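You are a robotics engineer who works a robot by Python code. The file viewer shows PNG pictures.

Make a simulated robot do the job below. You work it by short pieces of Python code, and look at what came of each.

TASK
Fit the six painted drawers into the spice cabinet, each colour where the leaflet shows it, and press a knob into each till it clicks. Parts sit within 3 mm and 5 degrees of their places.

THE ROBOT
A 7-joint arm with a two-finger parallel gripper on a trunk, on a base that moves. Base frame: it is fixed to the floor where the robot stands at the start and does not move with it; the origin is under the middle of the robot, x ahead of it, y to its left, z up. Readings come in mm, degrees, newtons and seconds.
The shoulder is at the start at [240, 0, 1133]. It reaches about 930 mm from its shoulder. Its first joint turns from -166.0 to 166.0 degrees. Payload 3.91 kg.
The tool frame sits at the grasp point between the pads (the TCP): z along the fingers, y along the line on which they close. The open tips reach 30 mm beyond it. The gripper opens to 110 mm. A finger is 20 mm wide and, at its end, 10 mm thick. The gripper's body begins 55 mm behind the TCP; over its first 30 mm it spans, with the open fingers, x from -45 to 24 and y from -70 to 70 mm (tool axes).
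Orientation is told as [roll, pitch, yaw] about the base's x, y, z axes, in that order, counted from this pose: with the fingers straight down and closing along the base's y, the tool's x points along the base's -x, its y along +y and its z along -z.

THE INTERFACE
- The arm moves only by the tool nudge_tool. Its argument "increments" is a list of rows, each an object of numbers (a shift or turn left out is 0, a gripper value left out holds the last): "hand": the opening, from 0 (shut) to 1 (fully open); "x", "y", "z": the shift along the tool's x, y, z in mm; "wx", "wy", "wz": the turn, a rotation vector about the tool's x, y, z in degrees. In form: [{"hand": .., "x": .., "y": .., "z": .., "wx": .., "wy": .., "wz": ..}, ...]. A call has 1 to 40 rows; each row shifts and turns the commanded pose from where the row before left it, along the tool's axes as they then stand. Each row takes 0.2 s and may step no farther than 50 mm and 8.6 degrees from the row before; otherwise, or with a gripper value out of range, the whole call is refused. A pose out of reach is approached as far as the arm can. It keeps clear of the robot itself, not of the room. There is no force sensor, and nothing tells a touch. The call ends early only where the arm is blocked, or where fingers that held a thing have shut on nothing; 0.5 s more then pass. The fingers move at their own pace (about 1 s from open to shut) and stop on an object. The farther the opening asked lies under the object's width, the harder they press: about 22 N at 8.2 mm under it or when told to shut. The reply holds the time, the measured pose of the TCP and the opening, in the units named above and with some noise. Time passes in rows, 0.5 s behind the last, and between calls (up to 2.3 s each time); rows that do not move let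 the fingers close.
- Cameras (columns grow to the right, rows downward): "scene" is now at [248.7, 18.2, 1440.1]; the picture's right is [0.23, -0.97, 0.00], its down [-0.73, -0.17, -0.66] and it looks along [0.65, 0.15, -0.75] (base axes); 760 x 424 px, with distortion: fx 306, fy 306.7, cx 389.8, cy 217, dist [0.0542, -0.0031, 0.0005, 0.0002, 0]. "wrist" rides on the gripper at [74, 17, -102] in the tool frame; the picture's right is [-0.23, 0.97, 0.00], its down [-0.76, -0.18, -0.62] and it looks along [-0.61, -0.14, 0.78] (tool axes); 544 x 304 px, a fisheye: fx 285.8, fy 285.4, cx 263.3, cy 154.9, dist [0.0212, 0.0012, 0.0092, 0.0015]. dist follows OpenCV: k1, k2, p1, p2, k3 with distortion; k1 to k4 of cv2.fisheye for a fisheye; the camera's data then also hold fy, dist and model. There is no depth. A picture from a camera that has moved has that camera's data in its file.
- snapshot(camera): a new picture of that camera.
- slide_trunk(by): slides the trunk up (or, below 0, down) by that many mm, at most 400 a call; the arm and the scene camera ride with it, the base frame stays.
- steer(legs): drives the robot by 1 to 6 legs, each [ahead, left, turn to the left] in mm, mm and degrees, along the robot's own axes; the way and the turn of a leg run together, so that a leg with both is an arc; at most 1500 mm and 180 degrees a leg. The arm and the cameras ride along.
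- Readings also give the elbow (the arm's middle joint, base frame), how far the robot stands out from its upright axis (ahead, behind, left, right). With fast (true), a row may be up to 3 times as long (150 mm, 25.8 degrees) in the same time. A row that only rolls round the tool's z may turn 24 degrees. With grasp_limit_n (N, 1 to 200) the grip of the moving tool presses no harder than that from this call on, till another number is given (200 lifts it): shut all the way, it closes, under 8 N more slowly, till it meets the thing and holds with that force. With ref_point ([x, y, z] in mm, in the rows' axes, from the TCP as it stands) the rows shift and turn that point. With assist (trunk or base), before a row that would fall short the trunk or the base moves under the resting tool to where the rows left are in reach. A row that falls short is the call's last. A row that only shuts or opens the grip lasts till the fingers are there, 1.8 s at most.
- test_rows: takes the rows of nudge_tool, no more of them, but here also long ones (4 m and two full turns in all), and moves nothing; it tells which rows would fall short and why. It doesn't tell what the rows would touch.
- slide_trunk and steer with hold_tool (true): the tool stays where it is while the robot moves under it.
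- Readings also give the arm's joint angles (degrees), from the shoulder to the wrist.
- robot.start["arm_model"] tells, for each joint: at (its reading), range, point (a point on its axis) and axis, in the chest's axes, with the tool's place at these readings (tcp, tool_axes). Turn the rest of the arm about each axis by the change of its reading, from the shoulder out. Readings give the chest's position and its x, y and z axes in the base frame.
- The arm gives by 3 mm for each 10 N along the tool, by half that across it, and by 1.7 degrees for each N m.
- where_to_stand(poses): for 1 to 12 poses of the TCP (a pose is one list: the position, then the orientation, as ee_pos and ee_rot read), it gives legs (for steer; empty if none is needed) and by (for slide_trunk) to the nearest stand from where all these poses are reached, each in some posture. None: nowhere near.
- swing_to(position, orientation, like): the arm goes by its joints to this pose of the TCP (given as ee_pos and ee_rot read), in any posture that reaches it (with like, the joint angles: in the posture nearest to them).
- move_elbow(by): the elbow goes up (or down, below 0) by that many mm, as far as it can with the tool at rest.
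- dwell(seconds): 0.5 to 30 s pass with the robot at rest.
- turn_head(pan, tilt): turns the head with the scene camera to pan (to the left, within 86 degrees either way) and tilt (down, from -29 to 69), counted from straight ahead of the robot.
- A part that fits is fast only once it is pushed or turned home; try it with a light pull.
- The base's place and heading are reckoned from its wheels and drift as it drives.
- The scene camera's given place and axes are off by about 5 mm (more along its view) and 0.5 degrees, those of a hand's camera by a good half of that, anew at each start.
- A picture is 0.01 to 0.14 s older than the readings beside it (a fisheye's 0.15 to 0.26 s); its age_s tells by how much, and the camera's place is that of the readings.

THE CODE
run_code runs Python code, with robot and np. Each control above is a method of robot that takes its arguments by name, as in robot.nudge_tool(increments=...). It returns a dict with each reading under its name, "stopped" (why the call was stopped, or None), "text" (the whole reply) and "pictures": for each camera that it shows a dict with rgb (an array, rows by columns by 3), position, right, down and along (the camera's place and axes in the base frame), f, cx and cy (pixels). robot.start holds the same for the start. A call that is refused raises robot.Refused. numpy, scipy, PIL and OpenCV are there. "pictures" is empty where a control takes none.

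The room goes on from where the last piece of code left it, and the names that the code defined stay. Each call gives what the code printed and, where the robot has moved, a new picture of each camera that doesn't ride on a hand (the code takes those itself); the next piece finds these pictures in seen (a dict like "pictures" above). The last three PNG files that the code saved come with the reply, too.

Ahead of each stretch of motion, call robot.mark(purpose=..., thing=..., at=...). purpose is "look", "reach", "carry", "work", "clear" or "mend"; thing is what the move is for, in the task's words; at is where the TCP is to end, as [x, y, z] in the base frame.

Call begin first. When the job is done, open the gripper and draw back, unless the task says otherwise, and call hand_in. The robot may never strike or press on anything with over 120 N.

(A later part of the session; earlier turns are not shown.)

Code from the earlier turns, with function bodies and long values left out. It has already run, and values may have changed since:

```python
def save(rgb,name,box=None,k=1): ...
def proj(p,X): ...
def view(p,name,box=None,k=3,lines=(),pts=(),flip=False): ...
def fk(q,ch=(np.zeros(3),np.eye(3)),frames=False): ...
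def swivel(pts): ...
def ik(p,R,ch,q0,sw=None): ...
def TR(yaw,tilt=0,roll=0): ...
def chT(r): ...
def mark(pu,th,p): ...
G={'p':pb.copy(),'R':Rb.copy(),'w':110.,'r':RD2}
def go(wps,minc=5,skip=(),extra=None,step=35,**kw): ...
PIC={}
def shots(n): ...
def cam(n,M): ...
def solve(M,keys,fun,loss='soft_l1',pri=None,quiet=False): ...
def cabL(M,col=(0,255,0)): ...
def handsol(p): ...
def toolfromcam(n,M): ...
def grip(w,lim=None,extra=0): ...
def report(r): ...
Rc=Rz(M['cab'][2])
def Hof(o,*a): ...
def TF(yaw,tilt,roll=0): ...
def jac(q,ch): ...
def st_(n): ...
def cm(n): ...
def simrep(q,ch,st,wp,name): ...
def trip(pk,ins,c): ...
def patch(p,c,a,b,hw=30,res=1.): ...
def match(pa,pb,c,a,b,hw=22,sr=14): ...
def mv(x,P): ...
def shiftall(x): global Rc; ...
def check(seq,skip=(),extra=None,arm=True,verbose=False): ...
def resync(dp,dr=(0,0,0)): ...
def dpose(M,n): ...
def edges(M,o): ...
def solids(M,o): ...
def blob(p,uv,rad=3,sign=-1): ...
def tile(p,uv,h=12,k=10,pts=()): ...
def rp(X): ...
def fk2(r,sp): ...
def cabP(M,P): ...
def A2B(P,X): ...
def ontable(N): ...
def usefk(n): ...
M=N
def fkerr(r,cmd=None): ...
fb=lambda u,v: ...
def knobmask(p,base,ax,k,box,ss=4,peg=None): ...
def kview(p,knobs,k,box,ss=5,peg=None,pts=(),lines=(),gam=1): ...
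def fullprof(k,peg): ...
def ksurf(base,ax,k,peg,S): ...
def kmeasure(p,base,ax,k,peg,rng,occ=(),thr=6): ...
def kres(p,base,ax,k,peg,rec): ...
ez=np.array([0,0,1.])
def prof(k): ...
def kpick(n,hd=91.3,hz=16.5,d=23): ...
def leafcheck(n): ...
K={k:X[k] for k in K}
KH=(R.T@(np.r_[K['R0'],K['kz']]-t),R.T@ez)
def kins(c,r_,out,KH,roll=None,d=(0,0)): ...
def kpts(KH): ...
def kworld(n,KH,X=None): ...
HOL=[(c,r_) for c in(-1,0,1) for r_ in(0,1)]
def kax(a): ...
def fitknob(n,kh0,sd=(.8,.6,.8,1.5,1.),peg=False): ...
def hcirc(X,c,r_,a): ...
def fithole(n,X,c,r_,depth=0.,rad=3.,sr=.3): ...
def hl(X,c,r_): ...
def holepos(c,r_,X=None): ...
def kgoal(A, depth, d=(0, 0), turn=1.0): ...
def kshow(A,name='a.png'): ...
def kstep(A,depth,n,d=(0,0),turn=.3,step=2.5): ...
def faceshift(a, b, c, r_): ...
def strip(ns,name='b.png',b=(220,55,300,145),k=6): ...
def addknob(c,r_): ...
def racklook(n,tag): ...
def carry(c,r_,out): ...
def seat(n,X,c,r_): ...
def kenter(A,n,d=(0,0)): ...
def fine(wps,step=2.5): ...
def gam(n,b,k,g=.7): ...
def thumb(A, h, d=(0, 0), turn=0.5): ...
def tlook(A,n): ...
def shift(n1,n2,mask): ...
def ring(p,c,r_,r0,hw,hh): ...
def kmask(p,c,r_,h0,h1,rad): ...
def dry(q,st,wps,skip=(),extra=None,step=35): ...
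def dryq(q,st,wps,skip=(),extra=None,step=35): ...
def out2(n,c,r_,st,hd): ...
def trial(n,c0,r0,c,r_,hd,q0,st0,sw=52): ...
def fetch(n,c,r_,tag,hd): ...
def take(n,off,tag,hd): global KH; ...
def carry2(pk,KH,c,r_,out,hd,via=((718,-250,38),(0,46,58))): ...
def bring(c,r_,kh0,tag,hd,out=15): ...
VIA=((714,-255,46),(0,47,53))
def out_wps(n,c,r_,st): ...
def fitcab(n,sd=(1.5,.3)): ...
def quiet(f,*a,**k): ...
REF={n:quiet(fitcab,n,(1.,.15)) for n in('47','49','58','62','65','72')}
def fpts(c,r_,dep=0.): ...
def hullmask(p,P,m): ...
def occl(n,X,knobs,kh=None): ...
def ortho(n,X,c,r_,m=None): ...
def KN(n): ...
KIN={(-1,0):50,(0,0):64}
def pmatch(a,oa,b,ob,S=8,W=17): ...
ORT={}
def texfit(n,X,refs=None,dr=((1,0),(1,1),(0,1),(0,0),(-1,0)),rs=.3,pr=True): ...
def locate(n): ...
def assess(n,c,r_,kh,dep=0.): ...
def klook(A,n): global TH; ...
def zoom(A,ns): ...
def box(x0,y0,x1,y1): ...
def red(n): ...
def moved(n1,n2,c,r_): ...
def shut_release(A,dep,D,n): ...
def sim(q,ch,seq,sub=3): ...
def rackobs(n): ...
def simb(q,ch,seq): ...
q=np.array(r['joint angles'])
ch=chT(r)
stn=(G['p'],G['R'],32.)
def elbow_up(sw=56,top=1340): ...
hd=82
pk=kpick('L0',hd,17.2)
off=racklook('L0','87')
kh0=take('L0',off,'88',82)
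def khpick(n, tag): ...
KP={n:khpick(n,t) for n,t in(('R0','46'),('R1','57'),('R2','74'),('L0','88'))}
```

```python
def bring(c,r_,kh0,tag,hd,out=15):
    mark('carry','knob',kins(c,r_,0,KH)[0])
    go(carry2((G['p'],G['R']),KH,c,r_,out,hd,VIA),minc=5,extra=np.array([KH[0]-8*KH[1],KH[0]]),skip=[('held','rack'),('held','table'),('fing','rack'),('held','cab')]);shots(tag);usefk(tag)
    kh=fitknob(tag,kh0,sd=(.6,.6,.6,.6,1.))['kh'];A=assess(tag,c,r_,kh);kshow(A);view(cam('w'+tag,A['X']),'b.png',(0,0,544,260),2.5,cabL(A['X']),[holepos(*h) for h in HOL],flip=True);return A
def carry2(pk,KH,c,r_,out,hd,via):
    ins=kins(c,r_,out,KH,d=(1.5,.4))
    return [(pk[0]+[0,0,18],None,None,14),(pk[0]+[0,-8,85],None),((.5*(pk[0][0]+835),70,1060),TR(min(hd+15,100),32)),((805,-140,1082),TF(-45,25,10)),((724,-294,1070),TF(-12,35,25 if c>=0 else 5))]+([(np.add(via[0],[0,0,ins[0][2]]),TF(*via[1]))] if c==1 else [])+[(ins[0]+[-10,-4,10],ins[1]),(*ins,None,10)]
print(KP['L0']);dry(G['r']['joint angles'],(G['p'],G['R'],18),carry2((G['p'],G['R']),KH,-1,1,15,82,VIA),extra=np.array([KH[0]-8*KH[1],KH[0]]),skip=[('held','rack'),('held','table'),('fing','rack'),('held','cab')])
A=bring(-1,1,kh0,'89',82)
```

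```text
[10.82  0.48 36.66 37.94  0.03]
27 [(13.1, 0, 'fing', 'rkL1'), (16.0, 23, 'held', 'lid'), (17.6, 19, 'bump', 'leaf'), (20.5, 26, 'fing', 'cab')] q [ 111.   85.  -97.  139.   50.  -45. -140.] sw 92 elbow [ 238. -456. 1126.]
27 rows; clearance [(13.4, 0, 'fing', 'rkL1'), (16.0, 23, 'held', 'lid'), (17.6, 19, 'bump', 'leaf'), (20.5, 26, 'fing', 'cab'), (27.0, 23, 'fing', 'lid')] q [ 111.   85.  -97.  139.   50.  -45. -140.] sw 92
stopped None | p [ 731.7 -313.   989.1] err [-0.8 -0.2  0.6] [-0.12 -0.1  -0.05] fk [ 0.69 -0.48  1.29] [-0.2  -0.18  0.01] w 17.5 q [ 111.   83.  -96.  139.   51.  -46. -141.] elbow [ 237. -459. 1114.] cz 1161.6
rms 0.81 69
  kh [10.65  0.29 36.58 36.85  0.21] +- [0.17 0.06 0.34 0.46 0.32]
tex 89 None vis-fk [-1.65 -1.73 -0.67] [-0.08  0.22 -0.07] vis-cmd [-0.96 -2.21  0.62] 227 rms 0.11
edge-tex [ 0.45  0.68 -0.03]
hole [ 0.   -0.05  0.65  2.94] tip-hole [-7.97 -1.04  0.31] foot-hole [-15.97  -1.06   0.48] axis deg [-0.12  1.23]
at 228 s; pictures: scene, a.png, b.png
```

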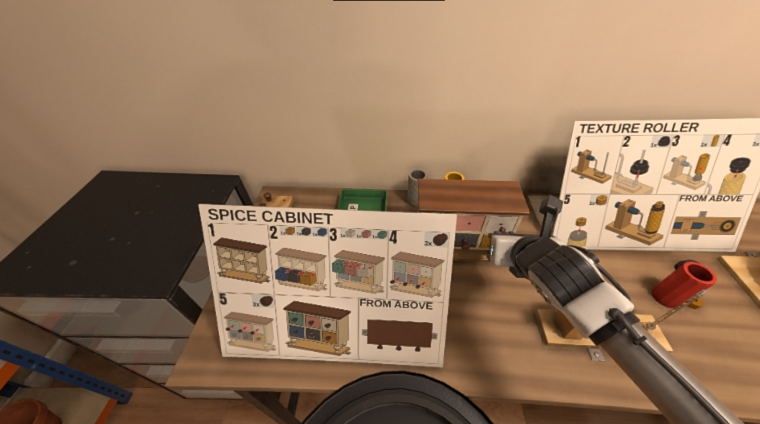

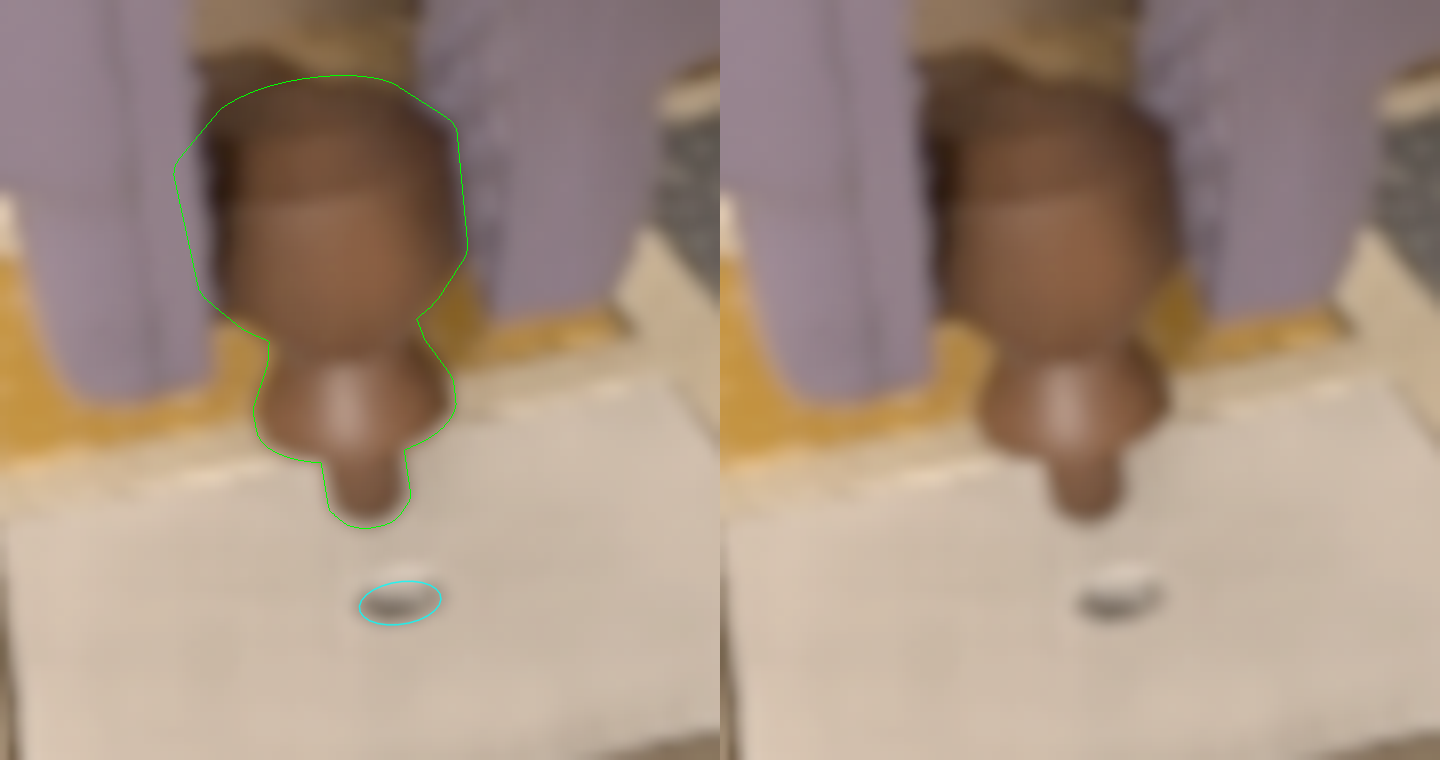

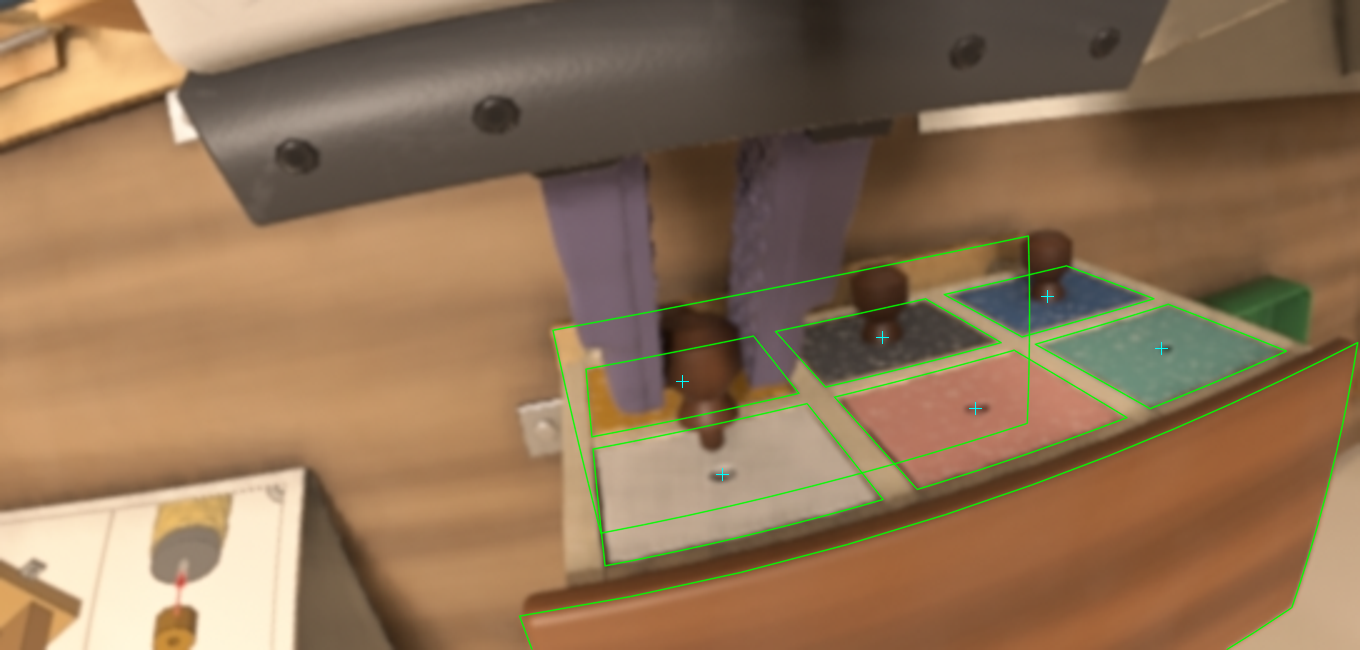

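```python
ims=[]
for n in('47','49','58','62','89'):
    Xn=quiet(locate,n);h=holepos(-1,1);q=cam('w'+n,Xn);c0=proj(q,h)[0].round().astype(int)
    if not(20<c0[0]<520 and 15<c0[1]<288): print(n,c0);continue
    Xn=fithole(n,Xn,-1,1,0,3.,.15);print(n,Xn['hp'],c0,np.linalg.norm(q['position']-h));b=(c0[0]-14,c0[1]-11,c0[0]+14,c0[1]+11);Xn['hp']=np.array([0,0,0,3.])
    ims.append(np.vstack([view(q,None,b,15,hl(Xn,-1,1),[h],flip=True),view(q,None,b,15,flip=True)]))
save(np.hstack(ims),'a.png')
for h in((0,0),(1,0)): seat('89',A['X'],*h)
print(fitknob('47',KP['R0'],sd=(.6,.6,.6,.6,1.))['kh'])
```

```text
47 [227 -18]
49 [-0.    0.08  0.15  3.17] [232  18] 113.51571523763317
58 [306 -62]
62 [315 -53]
89 [ 0.   -0.05  0.65  2.94] [255  70] 166.57749922043365
seat 0 0 [-0.14  0.03  0.01 -0.37 -0.09] 32
seat 1 0 [-0.54 -0.17 -0.13  1.02  0.9 ] 58
rms 0.7 60
  kh [ 9.29  1.07 35.34 37.63 -2.62] +- [0.19 0.06 0.31 0.54 0.42]
[ 9.29  1.07 35.34 37.63 -2.62]
at 228 s; pictures: a.png
```

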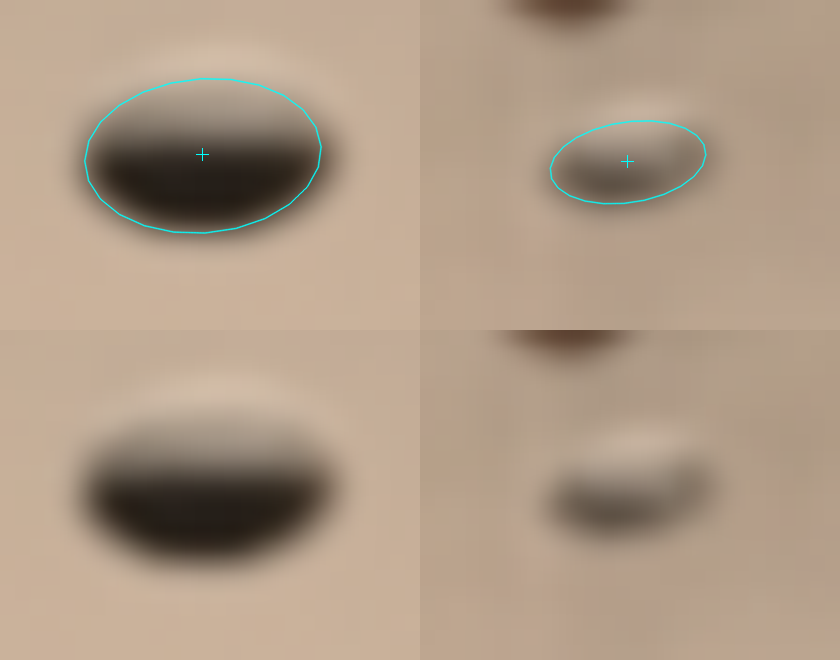

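```python
KF={'R0':np.array([9.29,1.07,35.34,37.63,-2.62]),'R1':np.array([10.03,.16,37.06,37.6,.93]),'R2':np.array([10.54,.2,36.39,37.4,.57])}
for kn,c,ns,hv in(('R0',-1,('48','49','50'),None),('R1',0,('59','62','63','64','65'),None),('R2',1,('78','79','80','82','83'),None)):
    k=KF[kn];n0={-1:'47',0:'58',1:'75'}[c];hp=quiet(fithole,n0,quiet(locate,n0),c,0,0,3.,.15)['hp'][:3];print(hp);hp[2]=-.4
    for n in ns:
        Xn=quiet(locate,n);t,R=toolfromcam('w'+n,Xn);e=Rc.T@(t+R@(k[:3]-8*kax(k[3:]))-holepos(c,0))-hp;far=Rc.T@R@[-.788,0,.616];sd=Rc.T@R[:,1];print(n,e,'far %.2f side %.2f'%(e[1:]@far[1:],e[1:]@sd[1:]),'vis-fk',t-PIC['w'+n]['fk'][0])
strip(['47','58','75','89'],'a.png',b=(230,72,290,142),k=7)
```

```text
[-0.   -0.04  0.16]
48 [-5.21 -0.53  0.16] far -0.16 side 0.53 vis-fk [-1.88 -1.63  0.12]
49 [1.13 0.29 0.31] far -0.31 side -0.29 vis-fk [-0.81  0.39  0.14]
50 [ 2.56 -0.29  0.35] far -0.35 side 0.29 vis-fk [-1.19  0.34 -0.38]
[0.   0.33 0.45]
59 [-0.33 -0.92 -0.42] far -0.00 side 1.01 vis-fk [-0.32 -1.   -0.39]
62 [-1.33 -0.03  0.69] far -0.64 side -0.26 vis-fk [ 0.31 -1.29 -0.84]
63 [1.53 0.05 0.46] far -0.40 side -0.24 vis-fk [-1.23 -1.07 -0.55]
64 [4.08 0.08 0.53] far -0.44 side -0.30 vis-fk [-1.6  -0.8  -0.25]
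65 [7.58 0.08 0.65] far -0.56 side -0.35 vis-fk [-0.5  -1.7  -0.61]
[-0.   -0.06  0.09]
78 [-2.76  0.86  0.43] far 0.52 side -0.80 vis-fk [-0.7  -1.65 -0.46]
79 [ 0.07 -0.35  1.11] far -0.86 side -0.78 vis-fk [-0.36 -1.77 -0.76]
80 [ 0.13 -0.58  0.93] far -0.97 side -0.51 vis-fk [-0.21 -2.22 -0.53]
82 [ 1.15 -2.28  1.22] far -2.59 side 0.10 vis-fk [-0.64 -2.59 -1.42]
83 [ 5.57 -1.93  1.13] far -2.23 side 0.00 vis-fk [-2.05 -2.52 -1.16]
at 228 s; pictures: a.png
```

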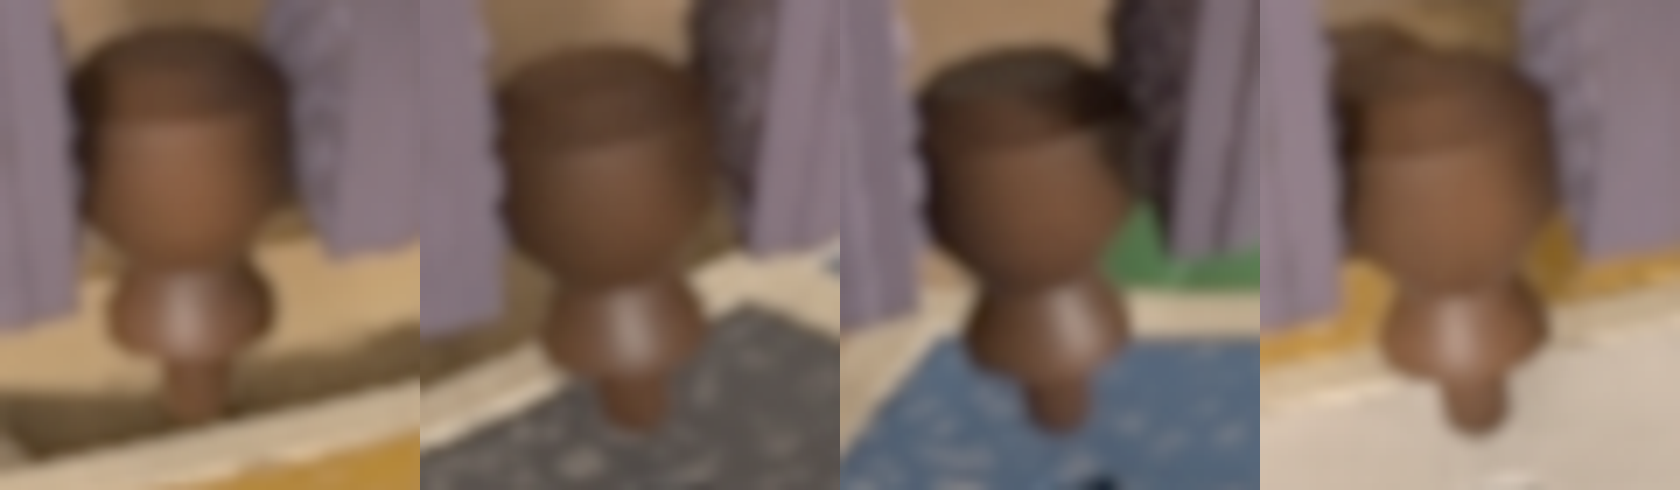

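```python
KIN[(-1,1)]=92
D=np.array([.4,-.2]);fine([kgoal(A,-2.,D,.5)]);X=klook(A,'90')
```

```text
stopped None | p [ 737.4 -312.2  988.1] err [-0.9 -1.   0.5] [-0.12  0.01 -0.19] fk [-0.05 -0.66  0.44] [ 0.03  0.07 -0.03] w 17.5 q [ 110.   83.  -97.  138.   50.  -46. -141.] elbow [ 243. -455. 1112.] cz 1161.6
tex 90 None vis-fk [-0.48 -0.75  0.36] [-0.29  0.27  0.06] vis-cmd [-0.53 -1.4   0.81] 229 rms 0.12
edge-tex [ 0.43  0.48 -0.26]
foot-hole [-9.61  1.19 -0.07] tip-hole [-1.61  1.21 -0.19]
at 229 s; pictures: scene, a.png
```

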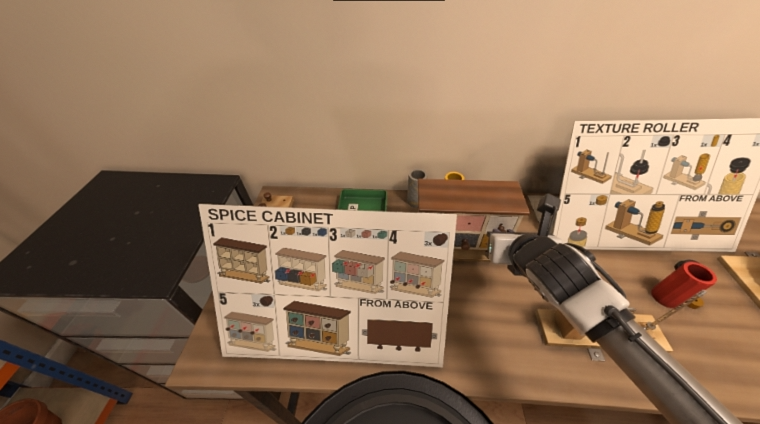

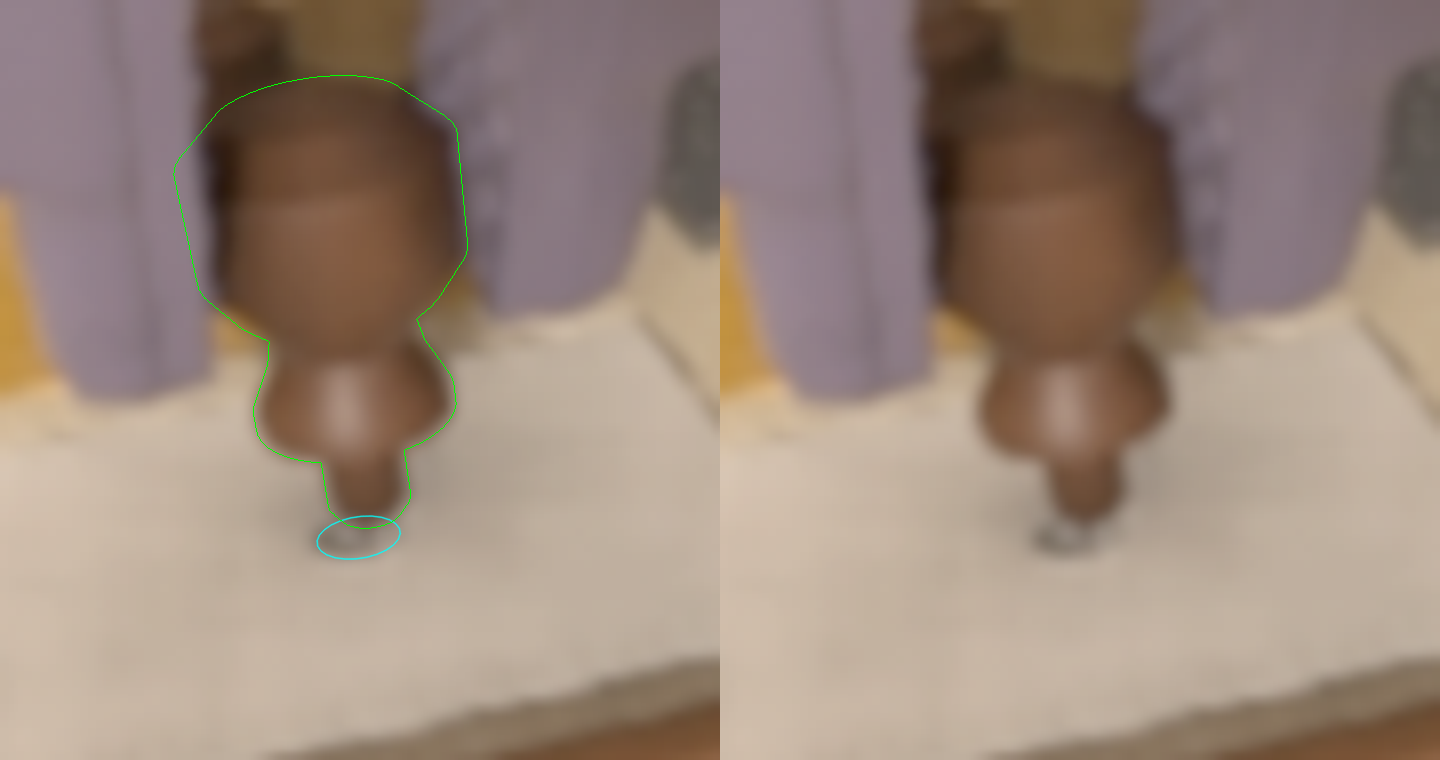

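```python
D=np.array([-.8,-.1]);fine([kgoal(A,-1.3,D,.5)]);X=klook(A,'91')
```

```text
stopped None | p [ 739.4 -314.1  989.5] err [ 0.4 -1.7  1.8] [-0.06  0.01  0.19] fk [-0.26  0.01  1.02] [-0.01  0.09  0.15] w 17.5 q [ 110.   83.  -96.  138.   50.  -46. -141.] elbow [ 242. -456. 1112.] cz 1161.6
tex 91 None vis-fk [-0.72 -0.49 -0.06] [-0.24  0.31 -0.17] vis-cmd [-0.97 -0.48  0.97] 229 rms 0.13
edge-tex [ 0.57  0.52 -0.35]
foot-hole [-9.34  0.98  0.16] tip-hole [-1.34  1.    0.03]
at 230 s; pictures: scene, a.png
```

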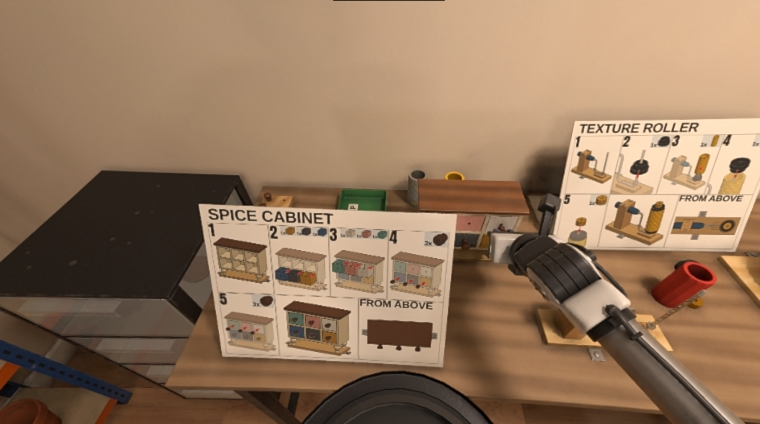

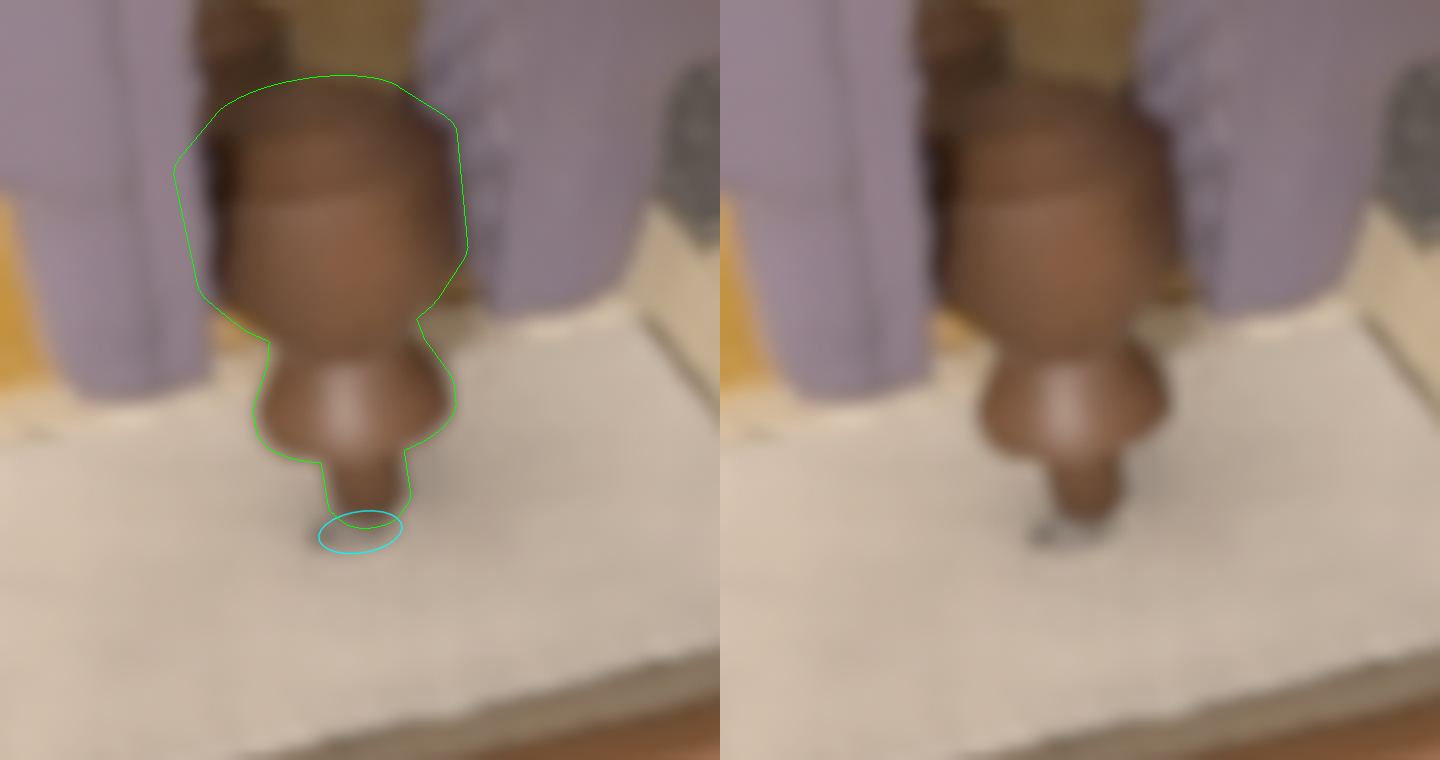

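```python
KIN[(-1,1)]=93
D=np.array([-1.7,-.1]);fine([kgoal(A,-.4,D,.5)]);X=klook(A,'92')
if abs(TH[1]+.1)<.5 and abs(TH[2])<.6:
    mark('work','knob',kgoal(A,8,D,.5)[0]);go([kgoal(A,3.5,D-[TH[1]*.6,0],.5)],minc=None,step=2);X=klook(A,'93');zoom(A,['91','92','93'])
```

```text
stopped None | p [ 738.4 -313.8  988. ] err [-1.6 -0.5  0.3] [-0.01  0.22  0.17] fk [-0.91  0.    0.74] [-0.02  0.24  0.12] w 17.5 q [ 110.   83.  -96.  138.   51.  -46. -141.] elbow [ 245. -458. 1115.] cz 1161.6
tex 92 None vis-fk [-0.67 -0.34  0.19] [-0.2   0.25 -0.08] vis-cmd [-1.57 -0.34  0.93] 227 rms 0.12
edge-tex [ 0.52  0.45 -0.38]
foot-hole [-9.07  0.27  0.04] tip-hole [-1.07  0.3  -0.1 ]
stopped None | p [ 741.8 -314.6  988.5] err [-2.1 -1.2  0.8] [-0.12  0.11  0.01] fk [-1.93 -0.47  1.03] [-0.05  0.15  0.03] w 17.5 q [ 110.   83.  -96.  138.   50.  -46. -141.] elbow [ 246. -455. 1113.] cz 1161.7
tex 93 None vis-fk [-0.5  -0.6   0.23] [-0.17  0.27 -0.06] vis-cmd [-2.43 -1.06  1.26] 219 rms 0.11
edge-tex [ 0.53  0.52 -0.49]
foot-hole [-6.02 -0.68  0.43] tip-hole [ 1.97 -0.66  0.3 ]
at 232 s; pictures: scene, a.png, b.png
```

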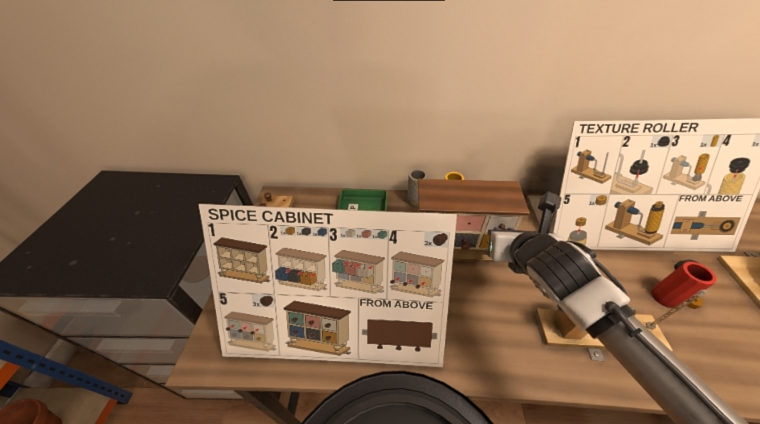

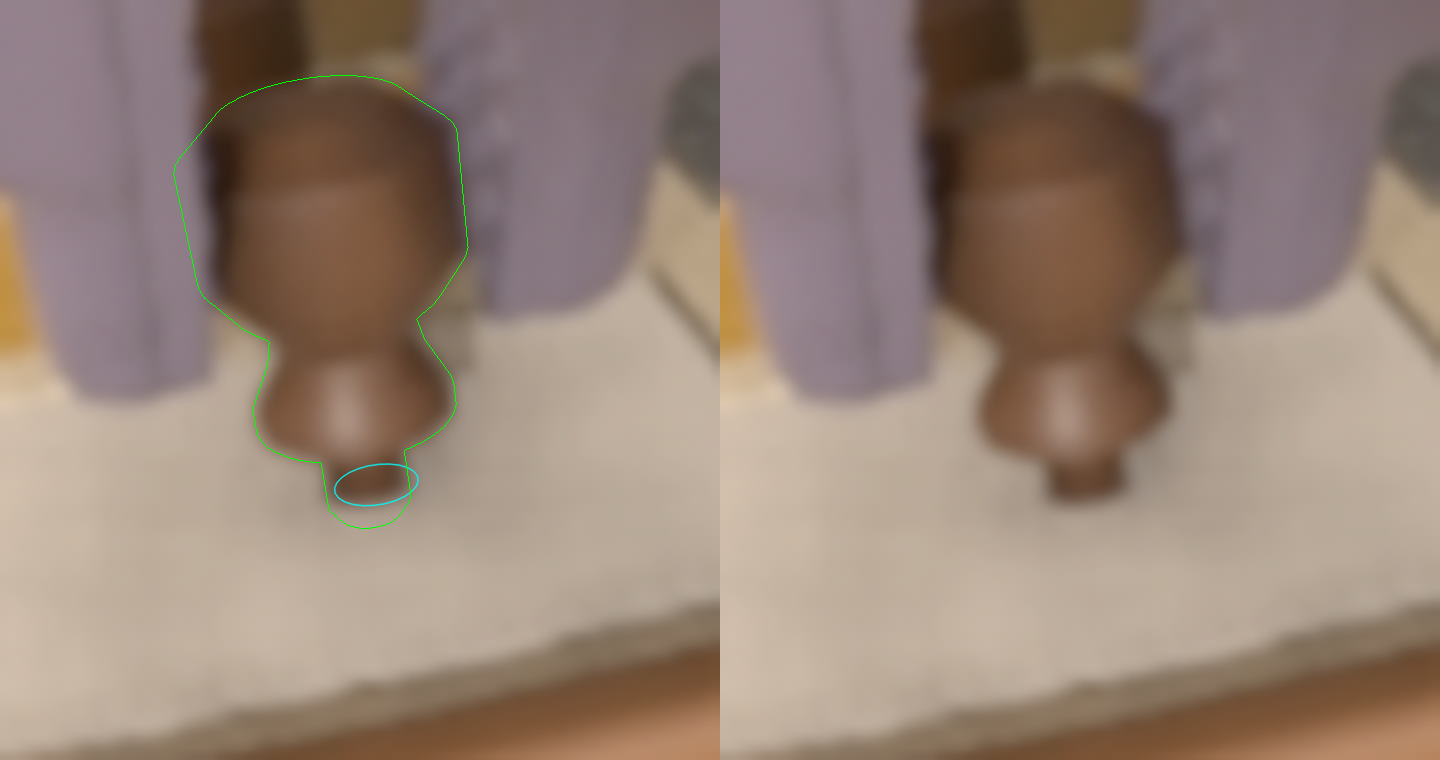

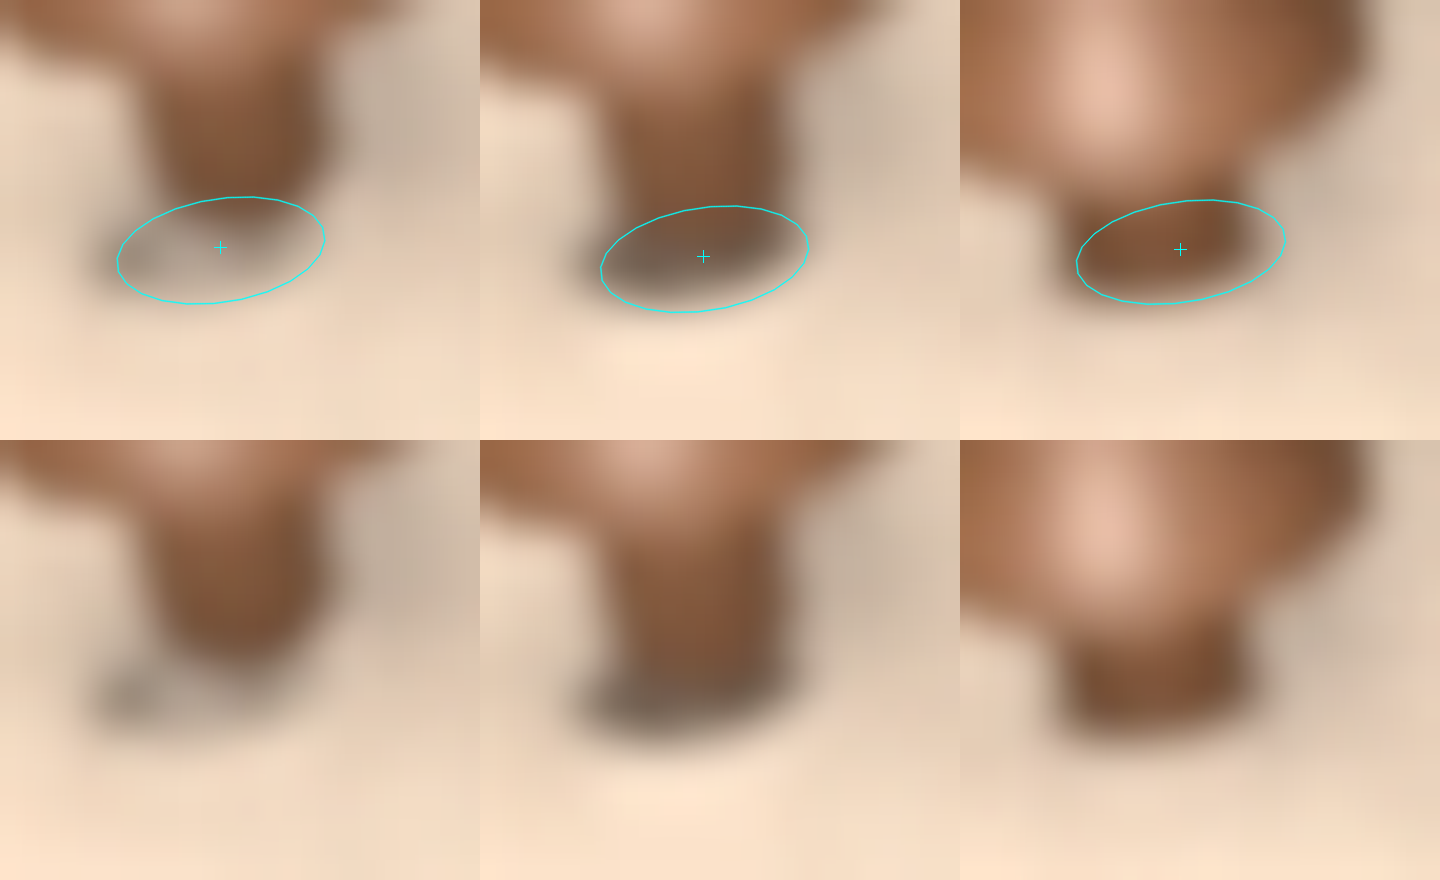

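```python
D=np.array([-1.7,-.3]);go([kgoal(A,13.5,D,.5)],minc=None,step=2.5);X=klook(A,'94');seat('94',X,-1,1)
```

```text
stopped None | p [ 747.8 -313.4  988.5] err [-6.1 -0.5  1. ] [-0.01  0.52 -0.23] fk [-6.07 -0.76  2.03] [-0.    0.54 -0.12] w 17.8 q [ 108.   83.  -96.  137.   51.  -46. -140.] elbow [ 258. -457. 1114.] cz 1161.8
tex 94 None vis-fk [-0.97 -0.68  0.06] [-0.2   0.26  0.  ] vis-cmd [-7.04 -1.44  2.08] 216 rms 0.12
edge-tex [ 0.66  0.59 -0.93]
foot-hole [-0.74 -0.84  0.82] tip-hole [ 7.26 -0.84  0.63]
seat -1 1 [-0.63 -0.17  0.03  2.37  3.16] 30
at 233 s; pictures: scene, a.png
```

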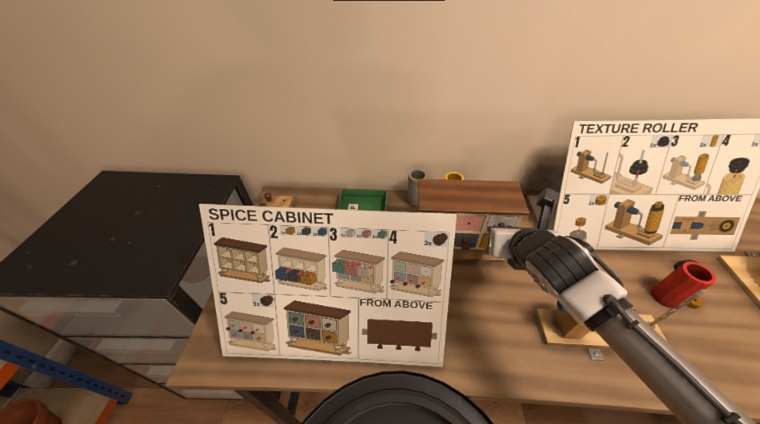

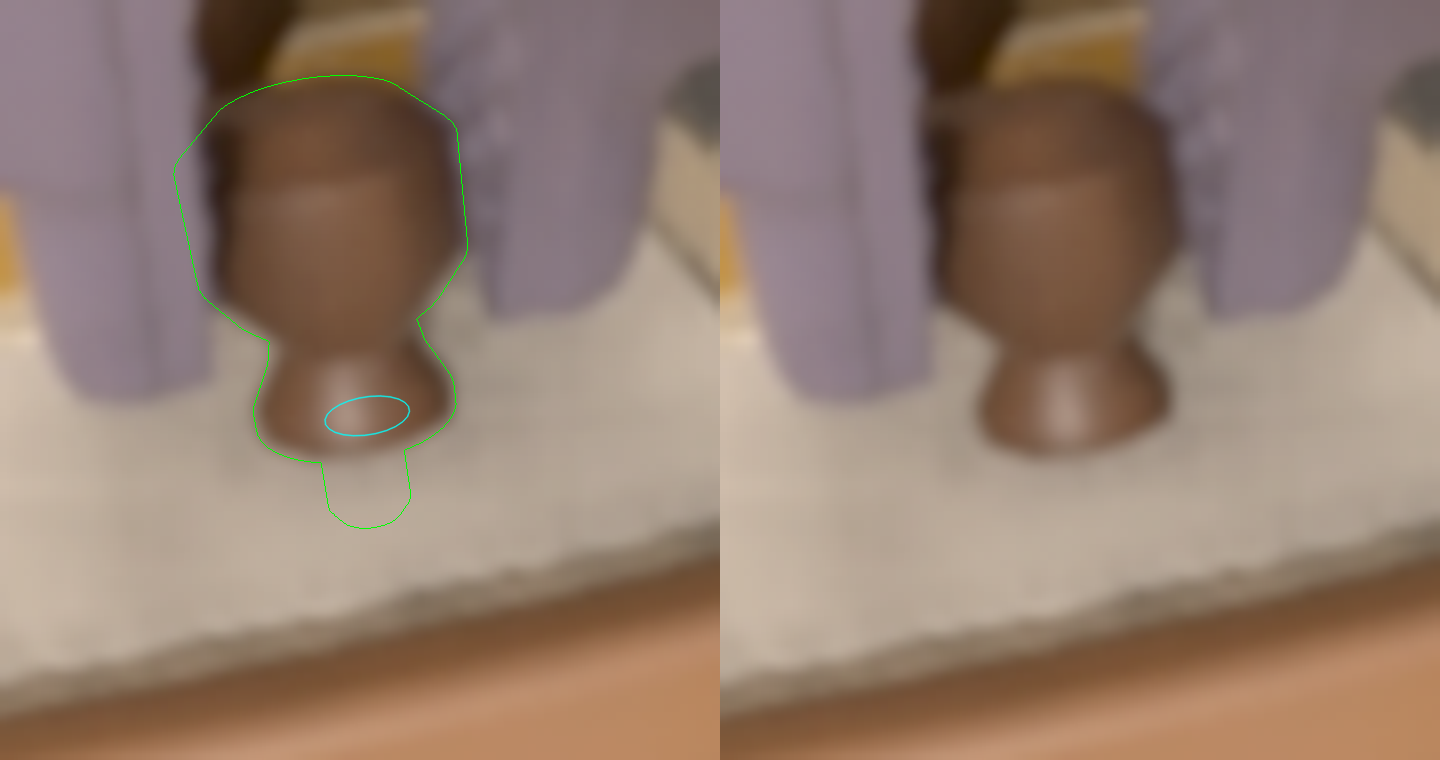

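```python
go([kgoal(A,4.5,(-1.7,.2),.5)],minc=None,step=4);X=klook(A,'95');seat('95',X,-1,1);save(np.hstack([gam(n,(175,40,330,140),5) for n in('94','95')]),'b.png')
```

```text
stopped None | p [ 747.6 -313.6  989.3] err [ 2.7 -0.4  1.3] [-0.11 -0.29  0.11] fk [ 2.69 -0.89  1.11] [-0.06 -0.19  0.05] w 17.5 q [ 109.   83.  -96.  137.   50.  -46. -140.] elbow [ 248. -455. 1110.] cz 1162.2
tex 95 None vis-fk [-0.22 -0.54  0.41] [-0.24  0.41 -0.12] vis-cmd [ 2.47 -1.42  1.51] 217 rms 0.15
edge-tex [ 0.71  0.71 -0.8 ]
foot-hole [-0.08 -0.99  1.12] tip-hole [ 7.92 -0.97  1.02]
seat -1 1 [-0.54 -0.06 -0.01  2.9   2.02] 25
at 234 s; pictures: scene, a.png, b.png
```

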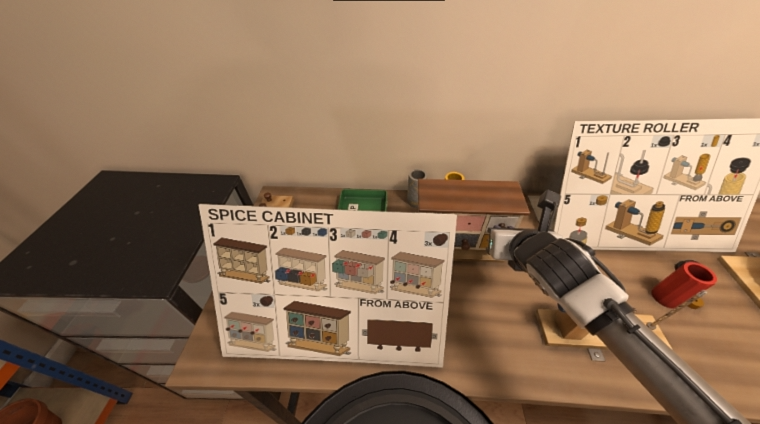

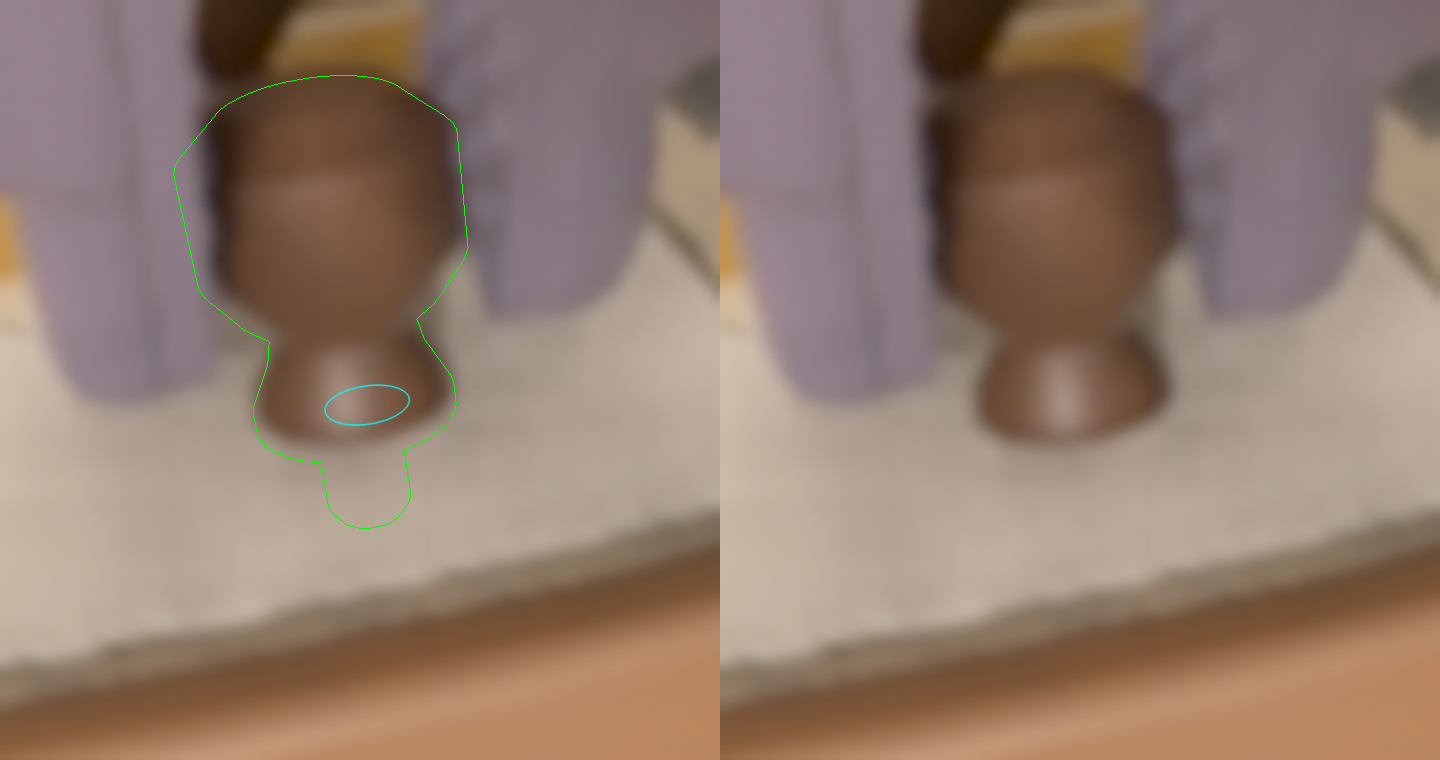

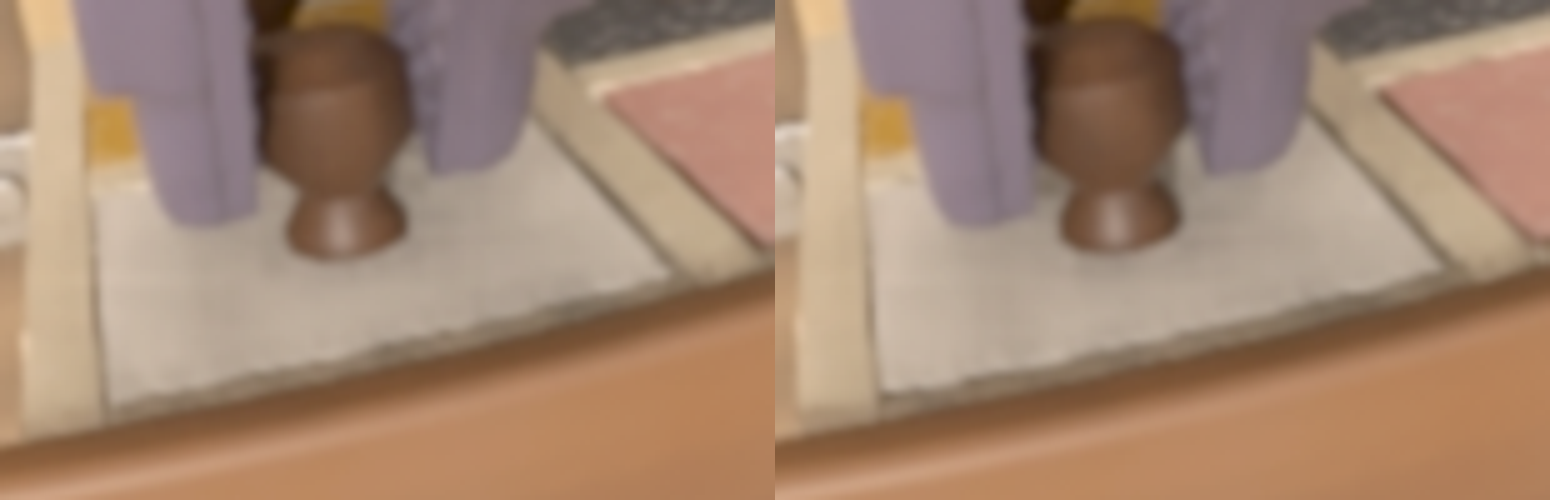

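```python
p,R=kgoal(A,7.6,(-1.7,.6),.5);go([(p,R)],minc=None,step=4);mark('clear','knob',p);grip(30);addknob(-1,1);X=klook(A,'96');seat('96',X,-1,1)
def dout(n,h,rf):
    X=quiet(locate,n);X=texfit(n,X,dr=[d for d in((1,0),(1,1),(0,1),(0,0),(-1,0)) if d!=h],pr=False);p=cam('w'+n,X)
    if (rf,h) not in ORT: ORT[rf,h]=ortho(rf,REF[rf],*h,occl(rf,REF[rf],KN(rf)))
    o=[]
    for i,j,dv,dz,s in pmatch(*ORT[rf,h],*ortho(n,X,*h,occl(n,X,KN(n))),S=16):
        d=Rc.T@(fpts(*h)[i,j]-p['position']);d=d[1:]/d[0];o.append((np.array([dv,dz])@d/(d@d),np.cross(d,[dv,dz])/np.linalg.norm(d)))
    print(n,h,'out,side',np.median(o,0) if o else None,len(o),'fk-cmd',PIC['w'+n]['fk'][0]-PIC['w'+n]['cmd'][0],'ee-cmd',PIC['w'+n]['tool'][0]-PIC['w'+n]['cmd'][0])
for n in('47','48','49','50','51','52','53','54','55'): dout(n,(-1,0),'47')
for n in('58','62','63','64','65','66','67','68','69','70','71','72'): dout(n,(0,0),'58')
for n in('77','78','79','83','84','85','86'): dout(n,(1,0),'58')
```

```text
stopped None | p [ 746.7 -314.6  990.1] err [-1.2 -1.5  1.7] [-0.06  0.11 -0.01] fk [-0.08 -0.92  1.33] [-0.09  0.06  0.01] w 17.5 q [ 109.   83.  -96.  137.   50.  -46. -140.] elbow [ 253. -460. 1114.] cz 1162.2
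stopped None | p [ 749.7 -314.7  988.9] err [ 1.7 -1.6  0.5] [-0.06  0.01 -0.01] fk [ 1.14 -0.82  1.52] [-0.06 -0.12 -0.  ] w 30.4 q [ 109.   83.  -96.  137.   50.  -46. -140.] elbow [ 252. -458. 1112.] cz 1162.2
tex 96 None vis-fk [-0.43 -0.52 -0.64] [-0.19  0.29 -0.05] vis-cmd [ 0.72 -1.34  0.88] 214 rms 0.14
edge-tex [ 0.06 -0.2   0.16]
foot-hole [ 1.25 -0.85  0.85] tip-hole [ 9.25 -0.84  0.74]
seat -1 1 [-0.61 -0.63  0.03  0.8   2.45] 92
47 (-1, 0) out,side [-0.19  0.02] 16 fk-cmd [ 0.45 -0.2   0.  ] ee-cmd [ 0.07  0.06 -0.77]
48 (-1, 0) out,side [-0.11  0.02] 10 fk-cmd [0.57 1.12 0.15] ee-cmd [ 0.49  0.64 -0.23]
49 (-1, 0) out,side [-0.15  0.04] 5 fk-cmd [-2.18 -0.46 -0.48] ee-cmd [-2.17  0.37 -0.66]
50 (-1, 0) out,side [-0.12  0.04] 3 fk-cmd [-2.8  -0.98 -0.2 ] ee-cmd [-2.12 -1.92 -0.86]
51 (-1, 0) out,side [-0.13  0.12] 2 fk-cmd [-5.1  -1.18  0.4 ] ee-cmd [-5.91 -1.87  0.94]
52 (-1, 0) out,side [-0.21  0.17] 2 fk-cmd [-4.52 -1.38  0.74] ee-cmd [-5.35 -1.93  1.04]
53 (-1, 0) out,side [0.55 0.53] 2 fk-cmd [ 1.06 -0.38  0.42] ee-cmd [ 1.37 -0.05 -0.26]
54 (-1, 0) out,side [-0.07  0.4 ] 2 fk-cmd [-2.18 -0.02 -0.07] ee-cmd [-1.63 -0.49  0.14]
55 (-1, 0) out,side [ 0.32 -0.86] 1 fk-cmd [-2.01  0.36 -0.34] ee-cmd [-1.99  0.67  0.04]
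58 (0, 0) out,side [ 0.06 -0.04] 11 fk-cmd [-0.6  -0.37 -0.22] ee-cmd [-0.8   1.47 -0.9 ]
62 (0, 0) out,side [0.62 0.34] 9 fk-cmd [ 0.03 -0.68  0.08] ee-cmd [-0.09 -0.98 -1.56]
63 (0, 0) out,side [0.06 0.25] 7 fk-cmd [-1.69 -0.87 -0.17] ee-cmd [-2.6  -0.67 -1.36]
64 (0, 0) out,side [-0.05  0.26] 6 fk-cmd [-2.72 -1.1  -0.27] ee-cmd [-2.81 -1.74 -0.16]
65 (0, 0) out,side [-0.04  0.24] 3 fk-cmd [-5.29 -0.32  0.23] ee-cmd [-5.74 -0.6   0.84]
66 (0, 0) out,side [-0.03  0.32] 1 fk-cmd [-5.26 -0.71  0.11] ee-cmd [-4.73 -0.81 -0.16]
67 (0, 0) out,side [2.45 0.01] 3 fk-cmd [ 0.63 -1.08  0.13] ee-cmd [ 1.02 -1.32 -0.36]
68 (0, 0) out,side [-0.05  0.06] 1 fk-cmd [-4.35 -0.64  0.27] ee-cmd [-4.63 -0.01 -0.36]
69 (0, 0) out,side [ 1.04 -0.06] 1 fk-cmd [-0.15 -0.34  0.  ] ee-cmd [-1.29 -0.65 -0.26]
70 (0, 0) out,side [ 2.5  -0.27] 8 fk-cmd [-0.57  0.49 -0.74] ee-cmd [ 0.04 -0.76 -0.06]
71 (0, 0) out,side [-0.29 -0.67] 8 fk-cmd [-4.32 -1.22 -0.16] ee-cmd [-4.59 -1.84 -0.54]
72 (0, 0) out,side [-0.31 -0.57] 8 fk-cmd [-9.92 -1.8   1.05] ee-cmd [-10.08  -2.54   0.75]
77 (1, 0) out,side [-0.01 -0.19] 9 fk-cmd [ 0.08 -1.77  0.34] ee-cmd [ 0.34 -1.31 -0.04]
78 (1, 0) out,side [ 0.06 -0.19] 9 fk-cmd [ 0.27 -1.68 -0.23] ee-cmd [-0.34 -1.86  0.34]
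79 (1, 0) out,side [ 0.1  -0.15] 6 fk-cmd [-4.35 -2.45  0.78] ee-cmd [-4.45 -3.22  0.64]
83 (1, 0) out,side [0.44 0.04] 1 fk-cmd [-2.25 -2.42  1.01] ee-cmd [-3.69 -1.84  0.34]
84 (1, 0) out,side [0.35 0.12] 1 fk-cmd [-4.15 -1.62  0.64] ee-cmd [-3.63 -1.7   0.64]
85 (1, 0) out,side [2.36 0.21] 1 fk-cmd [ 1.15 -0.58  0.14] ee-cmd [ 0.94 -1.3  -0.36]
86 (1, 0) out,side [ 0.12 -0.15] 4 fk-cmd [ 0.09 -0.33  0.13] ee-cmd [-0.57 -1.07  0.34]
at 236 s; pictures: scene, a.png
```

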